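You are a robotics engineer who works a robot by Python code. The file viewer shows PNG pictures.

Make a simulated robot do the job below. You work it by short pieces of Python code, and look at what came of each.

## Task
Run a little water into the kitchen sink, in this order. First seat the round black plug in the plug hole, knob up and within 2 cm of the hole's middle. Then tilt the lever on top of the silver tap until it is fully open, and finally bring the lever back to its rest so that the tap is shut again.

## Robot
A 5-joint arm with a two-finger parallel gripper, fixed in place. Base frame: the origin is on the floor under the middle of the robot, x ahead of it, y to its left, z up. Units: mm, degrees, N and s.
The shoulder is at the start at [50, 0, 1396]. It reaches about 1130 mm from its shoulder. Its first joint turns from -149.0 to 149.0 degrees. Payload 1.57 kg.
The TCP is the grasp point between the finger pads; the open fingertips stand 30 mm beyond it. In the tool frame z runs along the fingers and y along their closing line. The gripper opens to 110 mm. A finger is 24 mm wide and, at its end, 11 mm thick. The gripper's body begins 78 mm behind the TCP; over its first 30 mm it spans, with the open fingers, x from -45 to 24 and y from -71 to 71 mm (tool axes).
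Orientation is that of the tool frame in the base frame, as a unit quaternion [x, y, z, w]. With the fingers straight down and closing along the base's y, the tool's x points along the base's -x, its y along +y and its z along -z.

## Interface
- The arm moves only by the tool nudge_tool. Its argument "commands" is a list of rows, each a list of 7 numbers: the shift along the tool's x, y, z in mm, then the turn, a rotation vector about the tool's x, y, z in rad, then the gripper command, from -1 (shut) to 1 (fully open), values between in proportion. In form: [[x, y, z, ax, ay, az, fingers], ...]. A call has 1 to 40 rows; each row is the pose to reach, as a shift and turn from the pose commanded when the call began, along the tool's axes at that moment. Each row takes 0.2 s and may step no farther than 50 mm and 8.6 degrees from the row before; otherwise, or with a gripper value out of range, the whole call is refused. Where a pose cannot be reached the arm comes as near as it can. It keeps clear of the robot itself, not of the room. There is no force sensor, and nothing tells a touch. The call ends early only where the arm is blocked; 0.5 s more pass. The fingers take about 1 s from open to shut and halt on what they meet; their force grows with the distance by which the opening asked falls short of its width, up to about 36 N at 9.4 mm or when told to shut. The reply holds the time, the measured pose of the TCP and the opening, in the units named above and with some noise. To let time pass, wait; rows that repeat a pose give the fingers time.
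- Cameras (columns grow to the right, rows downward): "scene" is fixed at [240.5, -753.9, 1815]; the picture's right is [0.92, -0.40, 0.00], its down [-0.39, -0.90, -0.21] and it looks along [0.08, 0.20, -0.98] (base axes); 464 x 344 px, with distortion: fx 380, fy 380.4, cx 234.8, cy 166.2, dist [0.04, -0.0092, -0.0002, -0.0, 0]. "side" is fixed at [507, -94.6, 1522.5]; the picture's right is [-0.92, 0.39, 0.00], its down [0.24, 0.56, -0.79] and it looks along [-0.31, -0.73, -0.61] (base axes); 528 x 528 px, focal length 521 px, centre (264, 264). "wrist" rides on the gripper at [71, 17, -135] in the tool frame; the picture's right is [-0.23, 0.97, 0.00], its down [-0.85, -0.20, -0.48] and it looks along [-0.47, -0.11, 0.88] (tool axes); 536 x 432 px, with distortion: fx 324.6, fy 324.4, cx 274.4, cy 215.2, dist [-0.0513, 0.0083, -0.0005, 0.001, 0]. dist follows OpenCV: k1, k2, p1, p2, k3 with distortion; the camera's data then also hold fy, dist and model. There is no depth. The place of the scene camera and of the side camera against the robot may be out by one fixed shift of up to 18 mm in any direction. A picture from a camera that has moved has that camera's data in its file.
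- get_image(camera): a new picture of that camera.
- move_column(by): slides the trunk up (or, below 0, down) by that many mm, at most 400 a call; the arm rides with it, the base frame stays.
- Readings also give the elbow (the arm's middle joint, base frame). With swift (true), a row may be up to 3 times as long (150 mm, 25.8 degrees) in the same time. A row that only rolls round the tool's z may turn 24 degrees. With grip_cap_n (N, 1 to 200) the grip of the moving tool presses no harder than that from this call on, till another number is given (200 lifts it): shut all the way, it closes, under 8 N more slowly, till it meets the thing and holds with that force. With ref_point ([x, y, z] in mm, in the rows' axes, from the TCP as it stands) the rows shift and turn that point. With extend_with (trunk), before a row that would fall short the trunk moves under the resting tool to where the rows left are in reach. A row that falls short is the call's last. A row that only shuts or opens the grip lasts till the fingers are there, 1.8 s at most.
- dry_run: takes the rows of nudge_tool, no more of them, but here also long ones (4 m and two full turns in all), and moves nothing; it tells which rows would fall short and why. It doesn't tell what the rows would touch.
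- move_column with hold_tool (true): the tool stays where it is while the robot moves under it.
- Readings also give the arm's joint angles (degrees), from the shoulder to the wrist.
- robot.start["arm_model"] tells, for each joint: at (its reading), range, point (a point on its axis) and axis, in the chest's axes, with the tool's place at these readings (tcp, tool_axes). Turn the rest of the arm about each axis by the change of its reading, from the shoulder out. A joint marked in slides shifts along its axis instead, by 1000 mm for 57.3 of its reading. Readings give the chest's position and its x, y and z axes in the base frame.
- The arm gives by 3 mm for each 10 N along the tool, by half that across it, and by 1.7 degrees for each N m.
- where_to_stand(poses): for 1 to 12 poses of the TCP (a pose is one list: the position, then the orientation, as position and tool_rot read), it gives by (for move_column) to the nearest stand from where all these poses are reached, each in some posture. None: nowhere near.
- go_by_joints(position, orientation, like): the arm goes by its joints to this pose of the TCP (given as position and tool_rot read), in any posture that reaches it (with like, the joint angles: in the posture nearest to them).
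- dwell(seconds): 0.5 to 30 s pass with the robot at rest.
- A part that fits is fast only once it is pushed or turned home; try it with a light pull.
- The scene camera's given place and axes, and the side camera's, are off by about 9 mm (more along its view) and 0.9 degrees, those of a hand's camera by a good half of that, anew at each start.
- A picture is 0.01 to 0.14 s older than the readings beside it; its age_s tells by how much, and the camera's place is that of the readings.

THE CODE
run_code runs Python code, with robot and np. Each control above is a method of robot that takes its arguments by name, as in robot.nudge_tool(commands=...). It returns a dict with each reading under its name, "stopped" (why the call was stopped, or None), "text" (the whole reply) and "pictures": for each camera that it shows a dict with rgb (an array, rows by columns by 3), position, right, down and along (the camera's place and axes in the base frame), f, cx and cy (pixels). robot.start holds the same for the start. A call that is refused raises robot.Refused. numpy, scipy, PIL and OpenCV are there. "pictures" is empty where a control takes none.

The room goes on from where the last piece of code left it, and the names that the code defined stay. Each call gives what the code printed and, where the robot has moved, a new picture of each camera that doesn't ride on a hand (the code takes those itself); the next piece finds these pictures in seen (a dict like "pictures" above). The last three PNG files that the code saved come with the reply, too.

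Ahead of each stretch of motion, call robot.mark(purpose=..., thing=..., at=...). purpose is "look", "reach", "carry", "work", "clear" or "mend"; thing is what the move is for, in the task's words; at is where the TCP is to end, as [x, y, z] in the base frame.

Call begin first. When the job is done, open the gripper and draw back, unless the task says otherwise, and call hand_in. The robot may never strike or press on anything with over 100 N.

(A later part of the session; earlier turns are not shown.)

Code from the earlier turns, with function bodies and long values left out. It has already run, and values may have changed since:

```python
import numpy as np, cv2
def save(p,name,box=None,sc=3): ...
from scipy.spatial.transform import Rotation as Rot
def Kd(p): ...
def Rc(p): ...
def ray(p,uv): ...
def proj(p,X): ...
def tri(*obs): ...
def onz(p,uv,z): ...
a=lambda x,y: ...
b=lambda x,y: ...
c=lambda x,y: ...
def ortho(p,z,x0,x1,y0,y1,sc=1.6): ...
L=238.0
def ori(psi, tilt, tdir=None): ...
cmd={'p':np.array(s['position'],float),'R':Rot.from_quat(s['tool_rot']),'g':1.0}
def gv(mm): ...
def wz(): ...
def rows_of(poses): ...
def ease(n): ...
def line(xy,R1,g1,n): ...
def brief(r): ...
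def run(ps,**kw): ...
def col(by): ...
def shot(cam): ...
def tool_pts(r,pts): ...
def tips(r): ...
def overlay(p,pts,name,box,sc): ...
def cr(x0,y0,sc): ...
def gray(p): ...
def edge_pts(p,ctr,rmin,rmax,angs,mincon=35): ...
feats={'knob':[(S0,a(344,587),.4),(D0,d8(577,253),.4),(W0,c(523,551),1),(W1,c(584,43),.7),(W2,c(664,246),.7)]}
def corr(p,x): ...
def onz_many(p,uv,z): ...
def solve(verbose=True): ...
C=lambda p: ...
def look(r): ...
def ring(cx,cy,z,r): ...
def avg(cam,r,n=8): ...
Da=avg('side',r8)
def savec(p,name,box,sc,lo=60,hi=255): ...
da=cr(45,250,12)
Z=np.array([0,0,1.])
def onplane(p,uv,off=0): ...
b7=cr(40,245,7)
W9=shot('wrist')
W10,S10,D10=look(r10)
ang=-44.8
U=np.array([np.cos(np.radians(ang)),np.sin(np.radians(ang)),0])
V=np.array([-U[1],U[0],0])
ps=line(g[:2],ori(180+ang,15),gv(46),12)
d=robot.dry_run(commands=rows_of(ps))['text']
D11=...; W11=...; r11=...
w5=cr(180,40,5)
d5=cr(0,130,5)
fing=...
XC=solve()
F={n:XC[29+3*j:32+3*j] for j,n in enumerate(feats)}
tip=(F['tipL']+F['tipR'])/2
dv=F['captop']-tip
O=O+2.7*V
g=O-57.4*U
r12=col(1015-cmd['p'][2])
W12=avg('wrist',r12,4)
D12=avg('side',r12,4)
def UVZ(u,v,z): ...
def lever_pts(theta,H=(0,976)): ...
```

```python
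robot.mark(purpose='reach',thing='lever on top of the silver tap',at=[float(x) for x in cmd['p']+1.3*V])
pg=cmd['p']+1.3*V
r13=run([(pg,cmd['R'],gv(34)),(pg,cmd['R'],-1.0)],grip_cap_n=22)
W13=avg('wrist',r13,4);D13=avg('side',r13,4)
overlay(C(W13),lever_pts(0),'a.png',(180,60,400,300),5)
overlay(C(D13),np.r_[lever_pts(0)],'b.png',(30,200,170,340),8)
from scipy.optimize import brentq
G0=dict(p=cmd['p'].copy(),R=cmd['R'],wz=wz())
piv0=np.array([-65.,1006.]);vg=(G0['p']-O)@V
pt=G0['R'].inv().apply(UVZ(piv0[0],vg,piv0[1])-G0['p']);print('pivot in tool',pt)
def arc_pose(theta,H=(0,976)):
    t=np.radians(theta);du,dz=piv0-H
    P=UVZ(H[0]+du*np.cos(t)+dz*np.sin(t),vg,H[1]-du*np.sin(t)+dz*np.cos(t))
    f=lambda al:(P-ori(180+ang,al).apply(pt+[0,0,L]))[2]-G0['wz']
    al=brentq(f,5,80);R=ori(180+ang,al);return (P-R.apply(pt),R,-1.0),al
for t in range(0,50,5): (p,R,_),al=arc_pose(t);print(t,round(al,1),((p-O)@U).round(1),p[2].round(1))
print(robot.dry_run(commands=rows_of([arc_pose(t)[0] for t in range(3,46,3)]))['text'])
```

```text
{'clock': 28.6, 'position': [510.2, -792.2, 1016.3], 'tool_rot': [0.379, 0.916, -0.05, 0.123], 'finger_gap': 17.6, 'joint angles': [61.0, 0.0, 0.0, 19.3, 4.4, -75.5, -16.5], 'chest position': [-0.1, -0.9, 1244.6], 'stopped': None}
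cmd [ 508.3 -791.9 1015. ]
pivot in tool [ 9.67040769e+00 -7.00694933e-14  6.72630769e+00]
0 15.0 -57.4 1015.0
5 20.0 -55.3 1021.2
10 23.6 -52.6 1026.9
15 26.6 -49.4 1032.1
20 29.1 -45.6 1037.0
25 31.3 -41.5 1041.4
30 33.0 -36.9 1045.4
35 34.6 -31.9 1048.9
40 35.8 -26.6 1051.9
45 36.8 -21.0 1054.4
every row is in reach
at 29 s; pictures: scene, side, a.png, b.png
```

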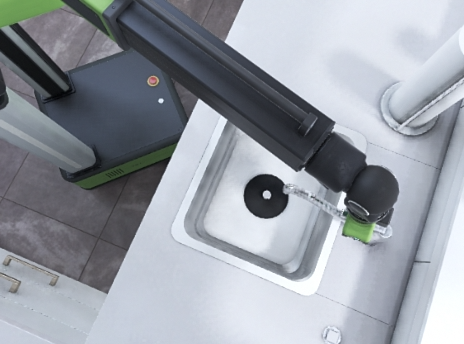

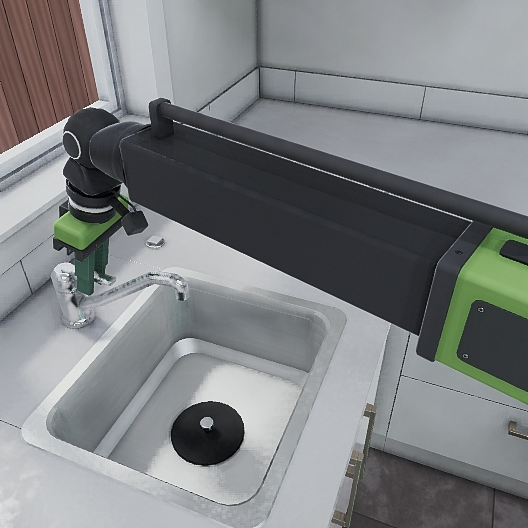

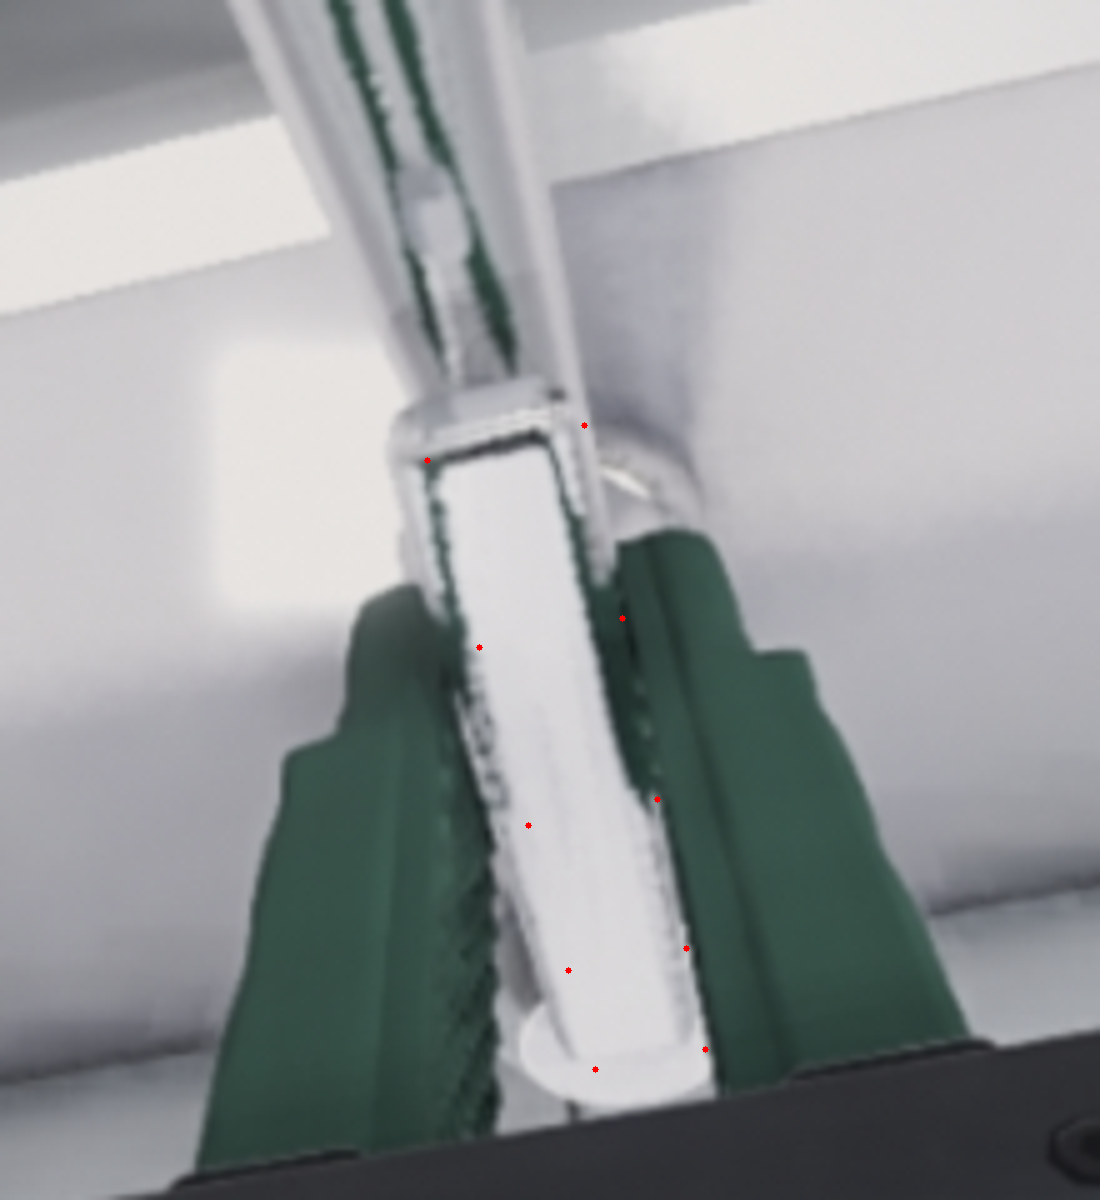

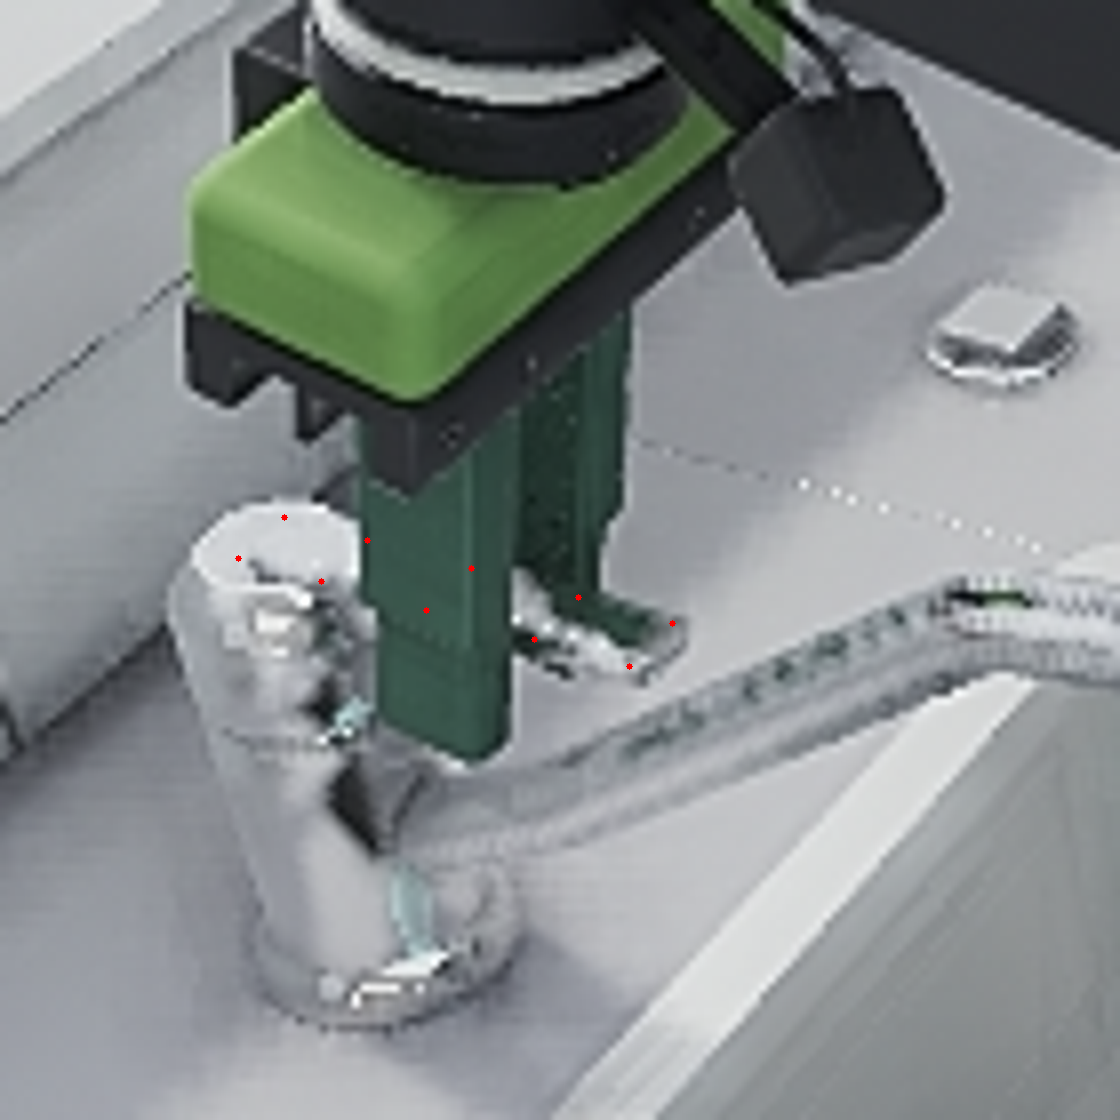

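```python
robot.mark(purpose='work',thing='lever on top of the silver tap',at=[float(x) for x in arc_pose(30)[0][0]])
r14=run([arc_pose(t)[0] for t in (1,2.5,4.5,7,10,13,16,18.5,20)])
W14=shot('wrist');D14=shot('side')
for p,k in((W14,'w'),(D14,'d')): p['r']=r14;p['k']=k
overlay(C(W14),lever_pts(20),'a.png',(180,60,400,300),5)
overlay(C(D14),np.r_[lever_pts(20)],'b.png',(30,200,170,340),8)
```

```text
{'clock': 30.9, 'position': [516.0, -799.4, 1035.3], 'tool_rot': [0.371, 0.896, -0.093, 0.225], 'finger_gap': 17.8, 'joint angles': [61.8, 0.0, 0.0, 17.0, 8.8, -63.1, -18.9], 'chest position': [-0.4, -0.7, 1244.5], 'stopped': None}
cmd [ 516.7 -800.1 1037. ]
at 31 s; pictures: scene, side, a.png, b.png
```

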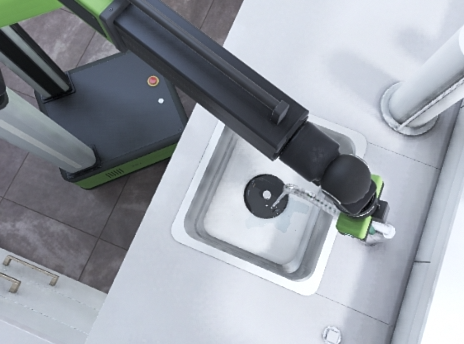

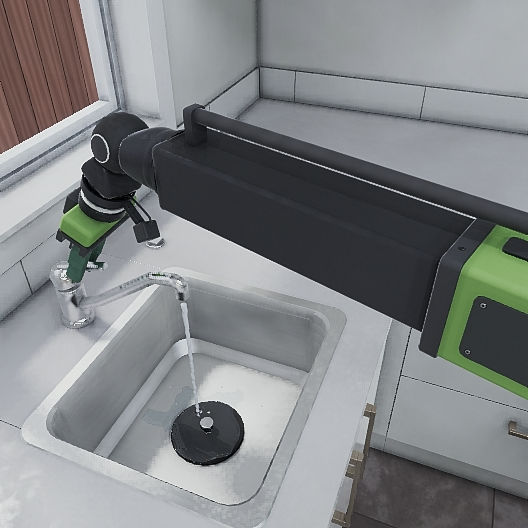

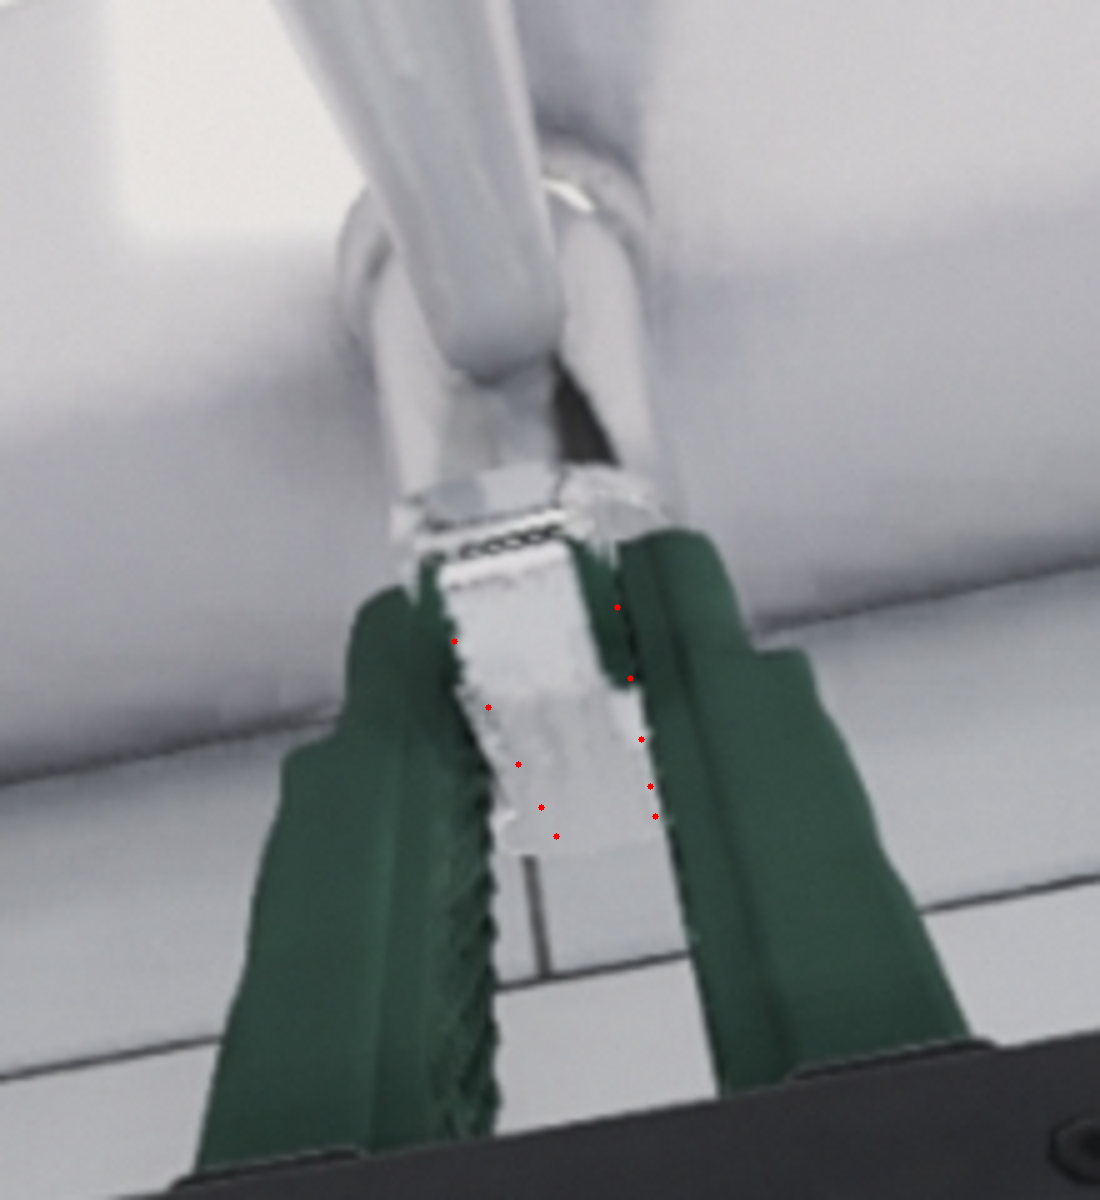

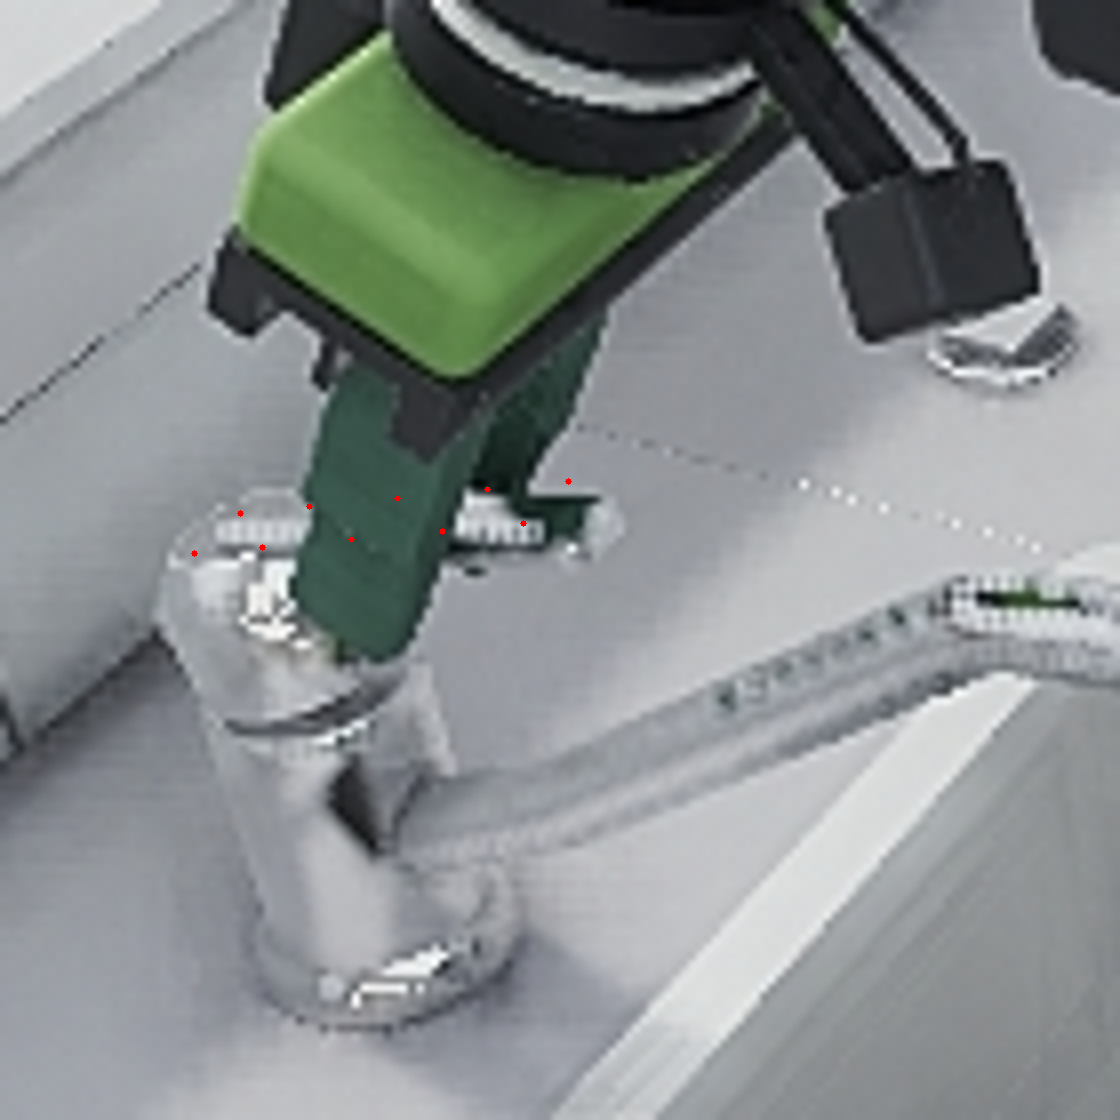

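```python
w6=cr(180,60,5);d6=cr(30,200,8)
def tipm(Wp,wuv,Dp,duv):
    X,e=tri((C(Wp),w6(*wuv)),(C(Dp),d6(*duv)));return np.array([(X-O)@U,(X-O)@V,X[2]]).round(1),e
def loc(X): return np.array([(X-O)@U,(X-O)@V,X[2]]).round(1)
T0=tipm(W13,(488,442),D13,(651,645));T1=tipm(W14,(505,548),D14,(586,522))
print(T0,T1,'tcp',loc(np.array(r14['position'])),loc(cmd['p']))
print('side only',onplane(D13,d6(651,645)),onplane(D14,d6(586,522)))
for H in[(0,976),(0,985),(0,995),(15,976),(0,965)]:
    a0=T0[0][[0,2]]-H;a1=T1[0][[0,2]]-H
    print(H,np.linalg.norm(a0).round(1),np.linalg.norm(a1).round(1),np.degrees(np.arctan2(a1[1],-a1[0])-np.arctan2(a0[1],-a0[0])).round(1))
print(loc(tool_pts(r14,pt)))
```

```text
(array([ -90.7,   -1.5, 1007.7]), [0.2, 0.2]) (array([-8.220e+01, -1.000e+00,  1.036e+03]), [0.4, 0.4]) tcp [ -46.6   -1.3 1035.3] [ -45.6   -1.4 1037. ]
side only [ -91.9 1009.3] [ -83.3 1036.6]
(0, 976) 96.1 101.8 16.9
(0, 985) 93.5 96.7 17.8
(0, 995) 91.6 91.9 18.5
(15, 976) 110.4 114.2 15.0
(0, 965) 100.2 108.6 15.6
[ -52.    -1.3 1024.8]
at 31 s; pictures: none, as the robot has not moved
```

```python
H=np.array([3.,993.]);piv1=loc(cmd['p']+cmd['R'].apply(pt))[[0,2]];TH1=18.
def arc2(theta):
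    t=np.radians(theta-TH1);du,dz=piv1-H
    P=UVZ(H[0]+du*np.cos(t)+dz*np.sin(t),vg,H[1]-du*np.sin(t)+dz*np.cos(t))
    f=lambda al:(P-ori(180+ang,al).apply(pt+[0,0,L]))[2]-G0['wz']
    al=brentq(f,0,80);R=ori(180+ang,al);return (P-R.apply(pt),R,-1.0)
def lv(theta):
    out=[];t=np.radians(theta)
    for u,z in[(-91.,1008.3),(-70,1008.3),(0,1008.3)]:
        du,dz=u-H[0],z-H[1];out+=[UVZ(H[0]+du*np.cos(t)+dz*np.sin(t),v-1.3,H[1]-du*np.sin(t)+dz*np.cos(t)) for v in(-7,7)]
    return np.array(out)
def see(r,theta):
    W=shot('wrist');D=shot('side')
    for p,k in((W,'w'),(D,'d')): p['r']=r;p['k']=k
    overlay(C(W),lv(theta),'a.png',(180,60,400,300),5);overlay(C(D),lv(theta),'b.png',(30,200,170,340),8)
    print('tcp',loc(np.array(r['position'])),'cmd',loc(cmd['p']));return W,D
robot.mark(purpose='work',thing='lever on top of the silver tap',at=[float(x) for x in arc2(28)[0]])
r15=run([arc2(t) for t in (20,22.5,25,27,28)])
W15,D15=see(r15,28)
```

```text
{'clock': 33.1, 'position': [520.6, -802.6, 1044.6], 'tool_rot': [0.367, 0.887, -0.106, 0.258], 'finger_gap': 17.8, 'joint angles': [61.9, 0.0, 0.0, 16.5, 10.6, -59.2, -19.9], 'chest position': [-0.2, -0.9, 1245.0], 'stopped': None}
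cmd [ 520.8 -804.3 1046.2]
tcp [-4.1100e+01 -4.0000e-01  1.0446e+03] cmd [ -39.8   -1.4 1046.2]
at 33 s; pictures: scene, side, a.png, b.png
```

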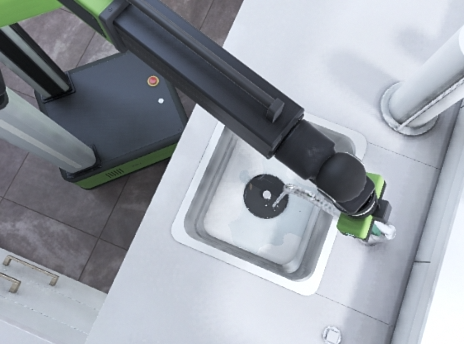

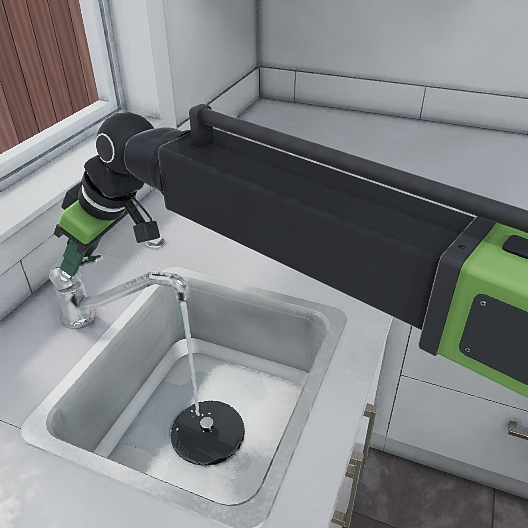

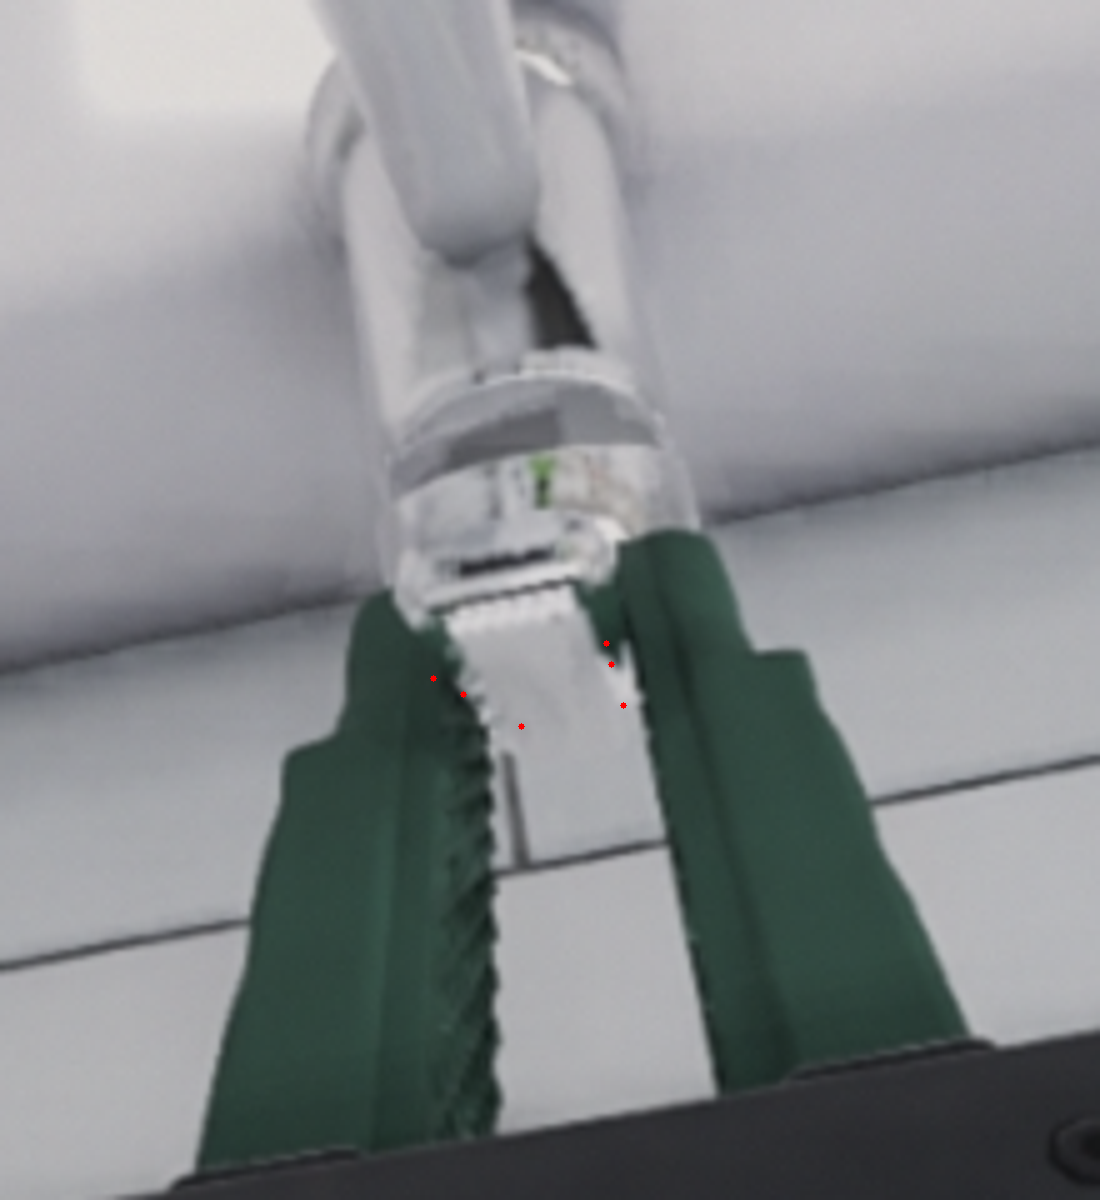

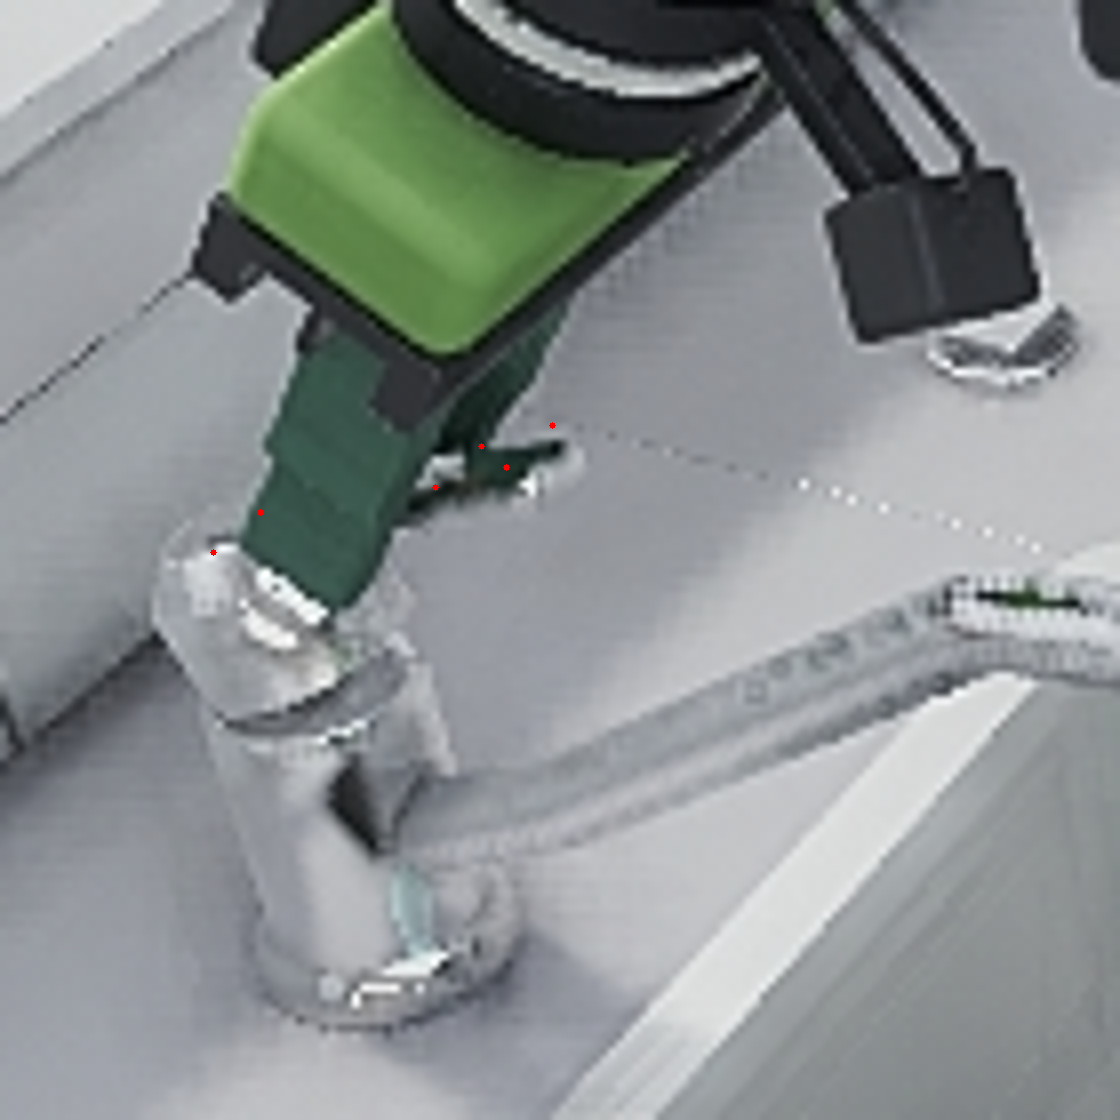

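```python
print(tipm(W15,(505,596),D15,(545,462)))
robot.mark(purpose='work',thing='lever on top of the silver tap',at=[float(x) for x in arc2(35)[0]])
r16=run([arc2(t) for t in (30,32,34,35)])
W16,D16=see(r16,28)
def pair(ps,name,box=(40,230,130,320),sc=7):
    save(np.concatenate([np.asarray(p['rgb'])[box[1]:box[3],box[0]:box[2]] for p in ps],1),name,None,sc)
pair([D15,D16],'c.png')
```

```text
(array([ -75.8,   -1.4, 1047. ]), [0.5, 0.5])
{'clock': 34.2, 'position': [523.4, -806.1, 1048.8], 'tool_rot': [0.366, 0.882, -0.115, 0.275], 'finger_gap': 17.8, 'joint angles': [62.0, 0.0, 0.0, 16.3, 11.5, -57.1, -20.4], 'chest position': [-0.2, 0.6, 1243.9], 'stopped': None}
cmd [ 524.4 -807.8 1051.8]
tcp [-3.6700e+01 -9.0000e-01  1.0488e+03] cmd [ -34.8   -1.4 1051.8]
at 35 s; pictures: scene, side, a.png, b.png, c.png
```

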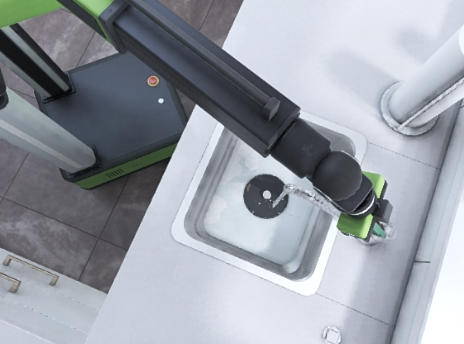

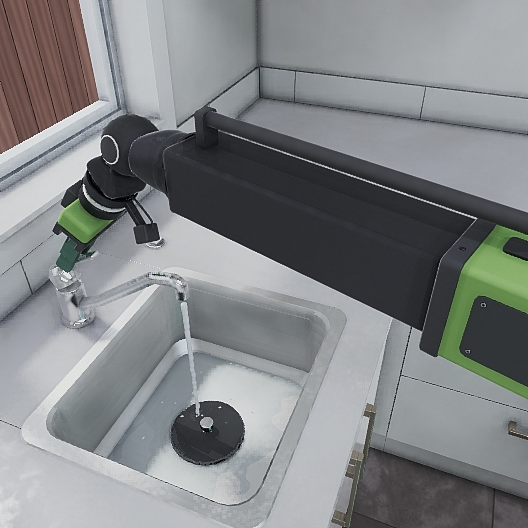

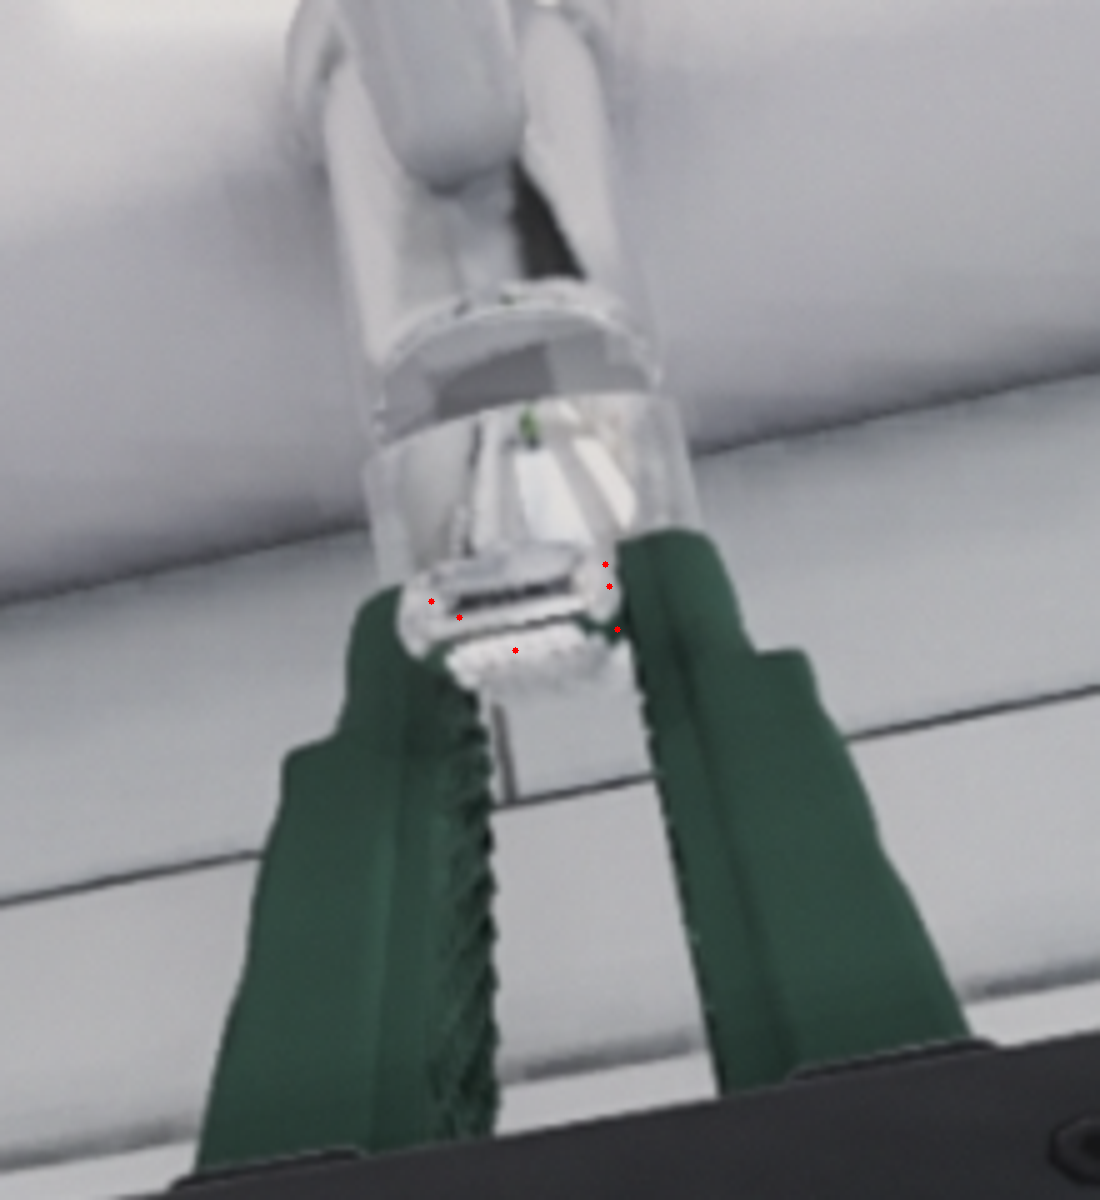

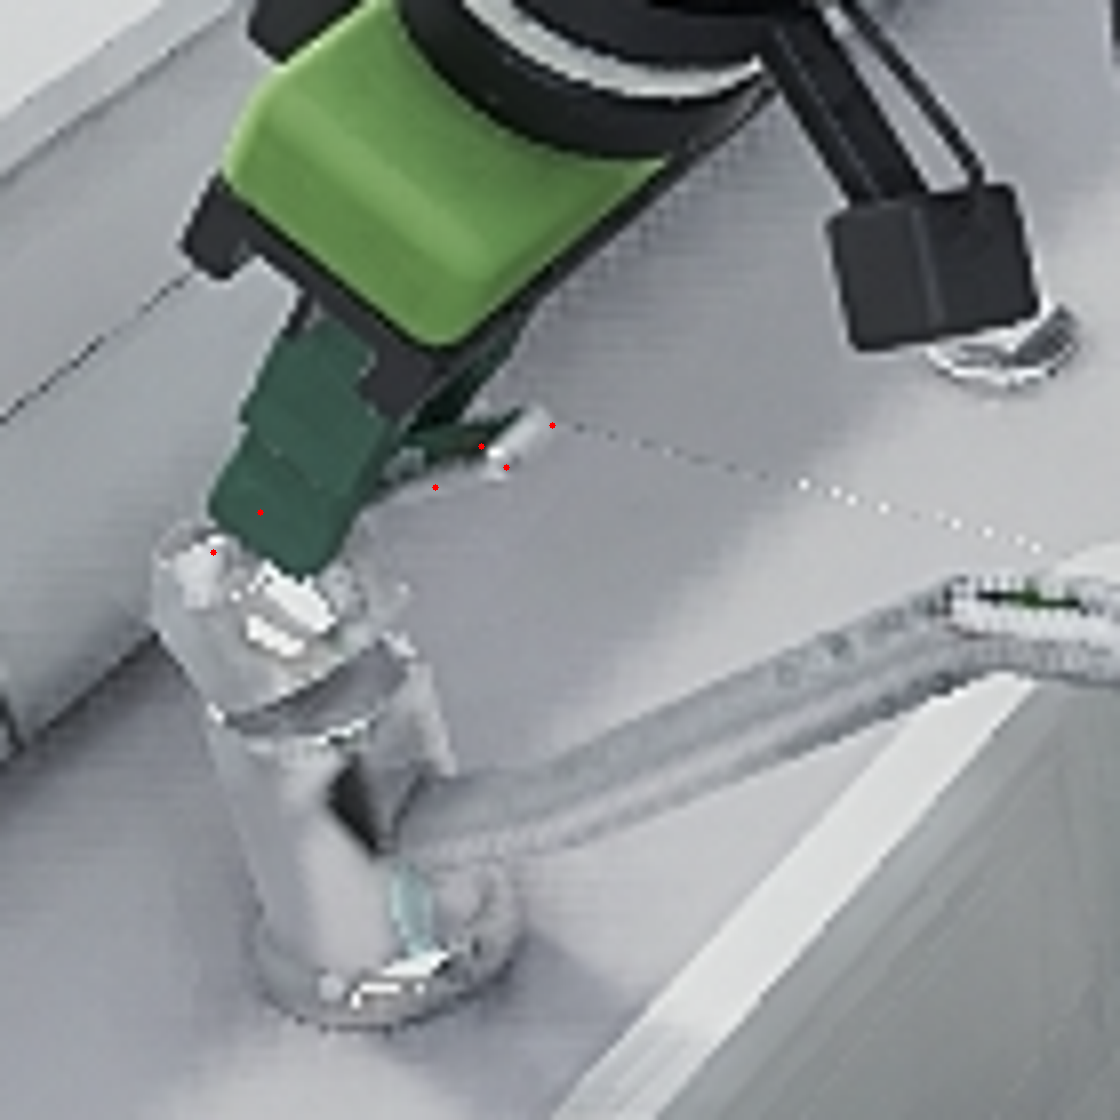

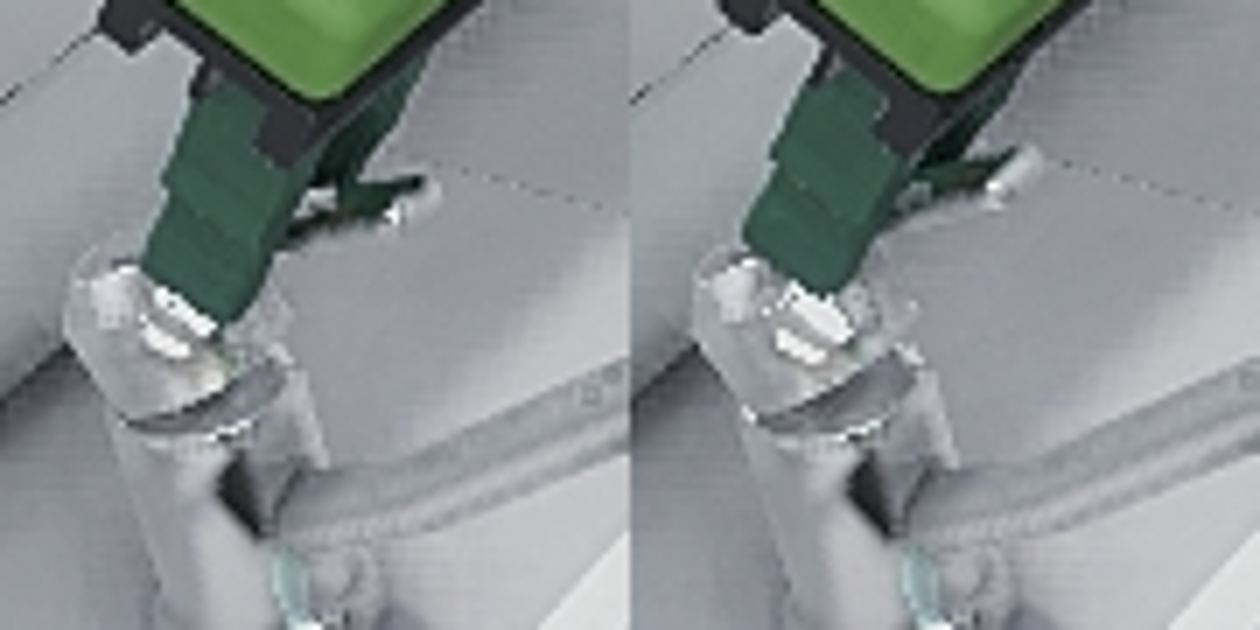

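```python
print(tipm(W16,(512,626),D16,(508,430)))
robot.mark(purpose='work',thing='lever on top of the silver tap',at=[float(x) for x in arc2(41)[0]])
r17=run([arc2(t) for t in (37,39,40.5,41)])
W17,D17=see(r17,30)
pair([D16,D17],'c.png')
```

```text
(array([ -67.5,   -2.8, 1051.5]), [0.3, 0.3])
{'clock': 36.5, 'position': [528.4, -810.3, 1054.1], 'tool_rot': [0.363, 0.876, -0.121, 0.292], 'finger_gap': 17.7, 'joint angles': [62.0, 0.0, 0.0, 16.2, 12.4, -55.0, -21.0], 'chest position': [0.2, -0.8, 1244.1], 'stopped': None}
cmd [ 527.8 -811.2 1056. ]
tcp [-3.0200e+01 -3.0000e-01  1.0541e+03] cmd [ -29.9   -1.4 1056. ]
at 37 s; pictures: scene, side, a.png, b.png, c.png
```

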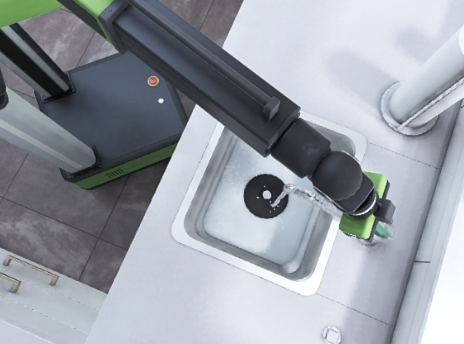

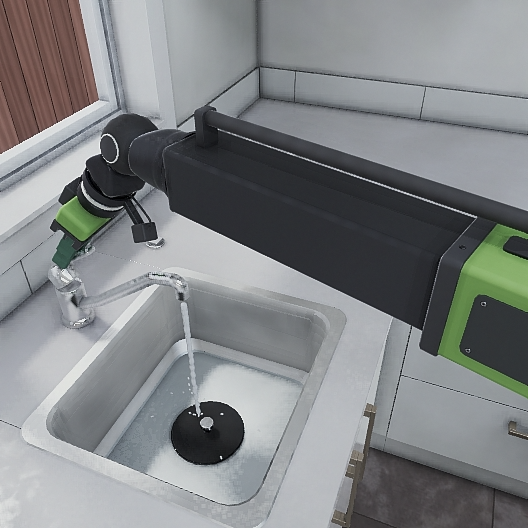

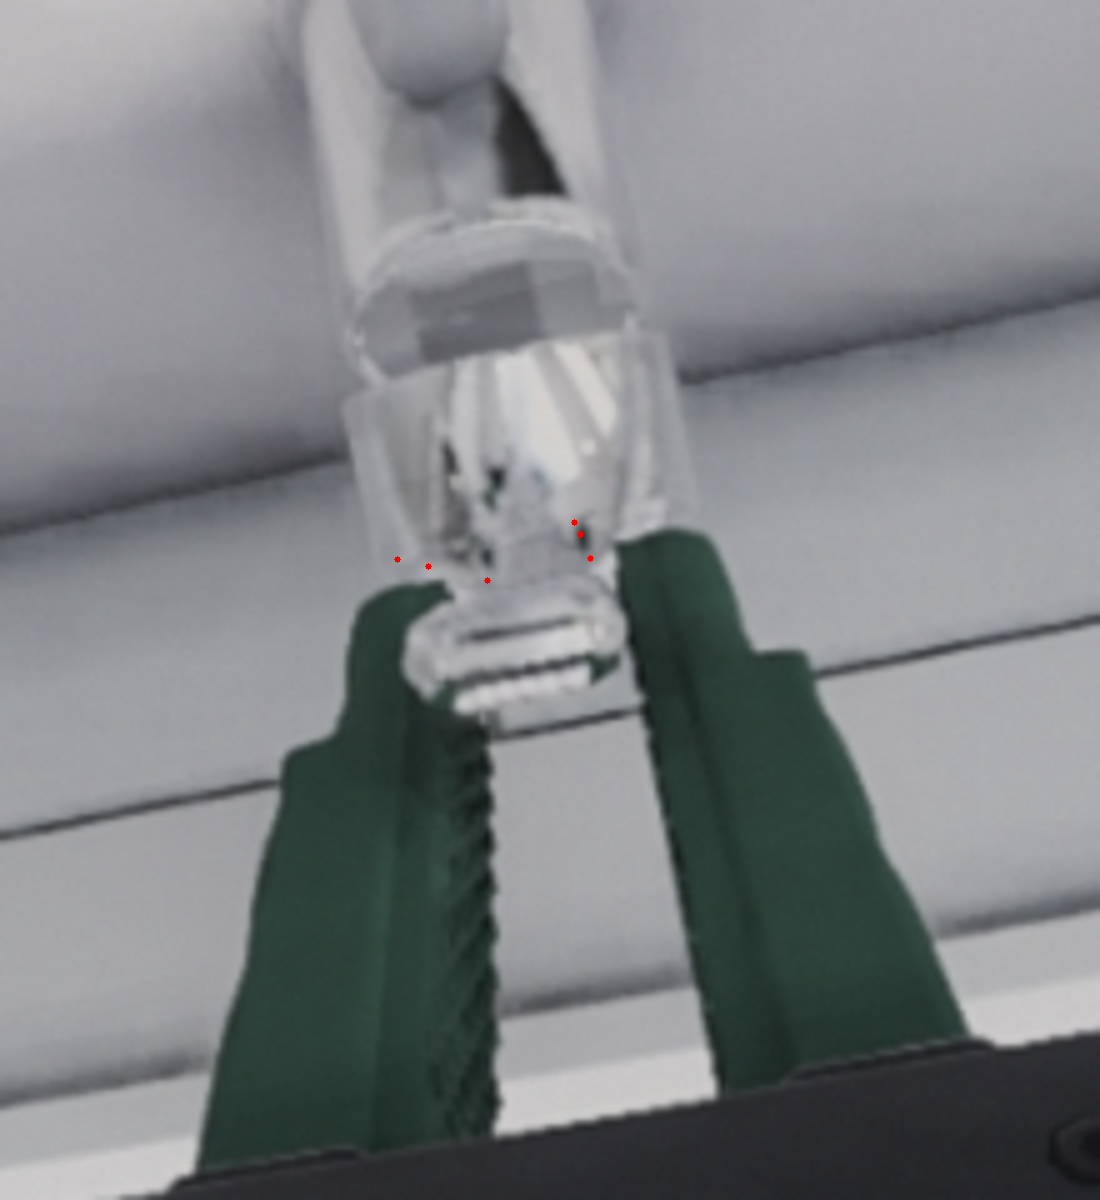

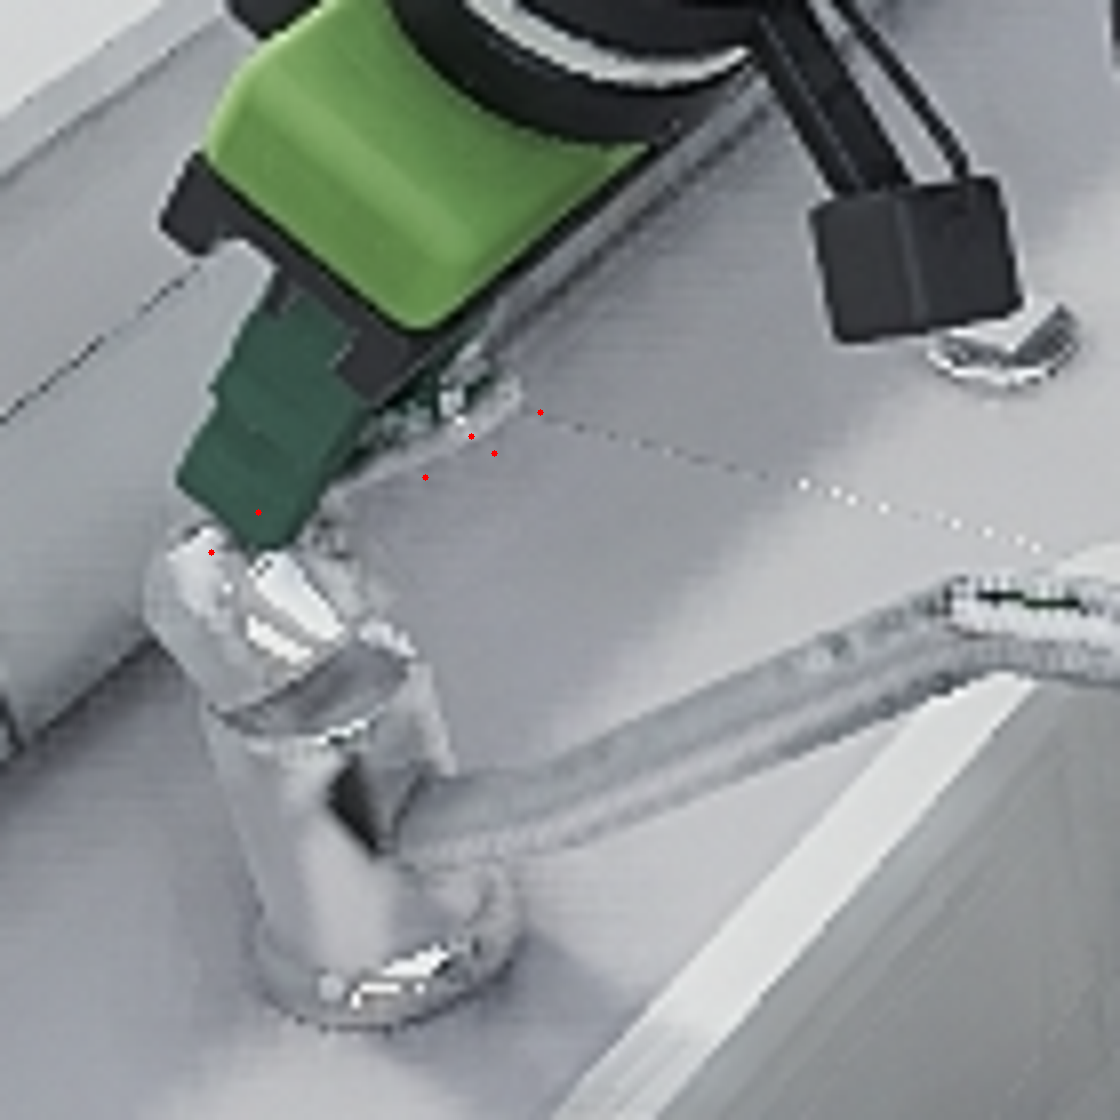

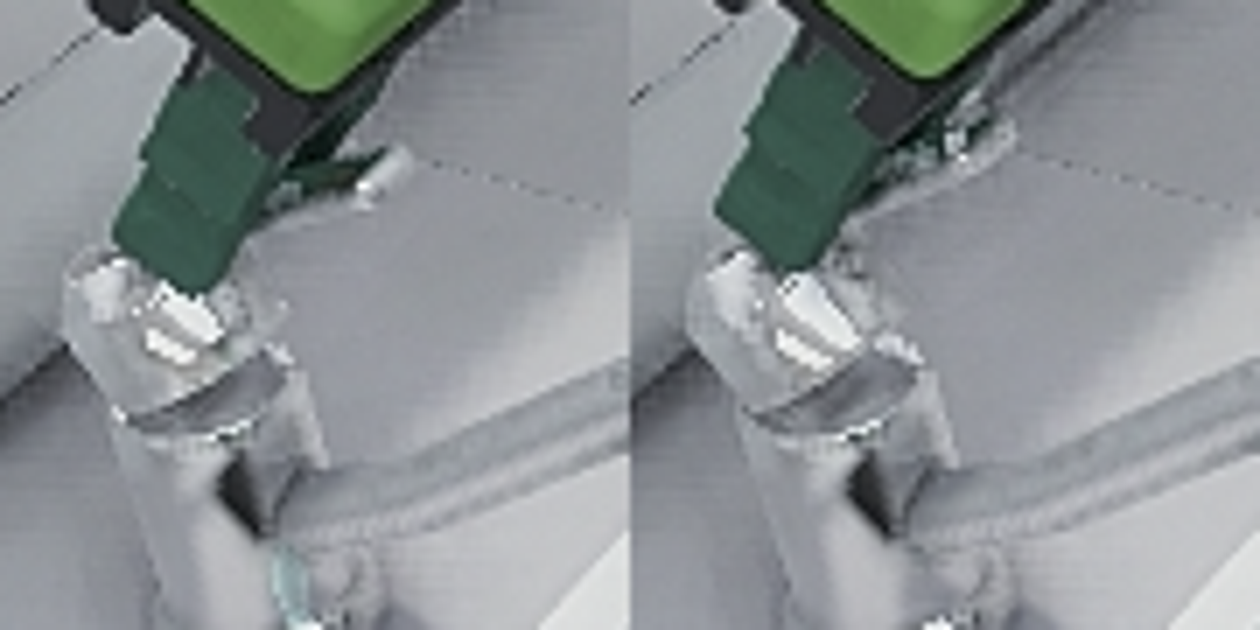

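```python
Ts=[tipm(W13,(488,442),D13,(651,645)),tipm(W14,(505,548),D14,(586,522)),tipm(W15,(505,596),D15,(545,462)),tipm(W16,(512,626),D16,(508,430)),tipm(W17,(520,668),D17,(474,392))]
P=np.array([t[0][[0,2]] for t in Ts]);print(P)
for H_ in[(0,993),(0,985),(0,980),(10,985),(0,975)]:
    q=P-H_;an=np.degrees(np.arctan2(q[:,1],-q[:,0]));print(H_,np.linalg.norm(q,axis=1).round(1),(an-an[0]).round(1))
# tip in the tool frame from the wrist picture alone (on the pads' middle plane) and from both cameras
for T,r in zip(Ts,(r13,r14,r15,r16,r17)):
    X=UVZ(*T[0]);Rt=Rot.from_quat(r['tool_rot']);print(Rt.inv().apply(X-r['position']).round(1),np.degrees(np.arccos(-Rt.as_matrix()[2,2])).round(1))
```

```text
[[ -90.7 1007.7]
 [ -82.2 1036. ]
 [ -75.8 1047. ]
 [ -67.5 1051.5]
 [ -63.5 1060.9]]
(0, 993) [91.9 92.8 93.1 89.3 93. ] [ 0.  18.4 26.3 31.7 37.7]
(0, 985) [93.5 96.7 97.9 94.8 99. ] [ 0.  17.8 25.2 30.5 36. ]
(0, 980) [ 94.8  99.5 101.2  98.3 102.8] [ 0.  17.3 24.5 29.7 34.9]
(10, 985) [103.2 105.4 105.9 102.1 105.7] [ 0.  16.2 23.1 27.9 33.2]
(0, 975) [ 96.4 102.4 104.5 102.  106.8] [ 0.  16.8 23.7 28.8 33.7]
[35.9 -1.3 -0.9] 15.3
[ 31.    0.2 -17.4] 28.2
[ 28.   -1.1 -20.6] 32.4
[ 23.8  -2.1 -19.8] 34.7
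[ 22.6  -0.6 -25.4] 36.9
at 37 s; pictures: none, as the robot has not moved
```

```python
robot.mark(purpose='work',thing='lever on top of the silver tap',at=[float(x) for x in arc2(45)[0]])
r18=run([arc2(t) for t in (42.5,44,45)])
W18,D18=see(r18,37.7)
pair([D17,D18],'c.png')
```

```text
{'clock': 38.3, 'position': [528.8, -810.6, 1054.5], 'tool_rot': [0.362, 0.876, -0.122, 0.295], 'finger_gap': 17.8, 'joint angles': [62.0, 0.0, 0.0, 16.2, 12.6, -54.7, -21.1], 'chest position': [0.1, -1.0, 1243.9], 'stopped': None}
cmd [ 530.3 -813.7 1058.5]
tcp [-2.9700e+01 -3.0000e-01  1.0545e+03] cmd [ -26.4   -1.4 1058.5]
at 39 s; pictures: scene, side, a.png, b.png, c.png
```

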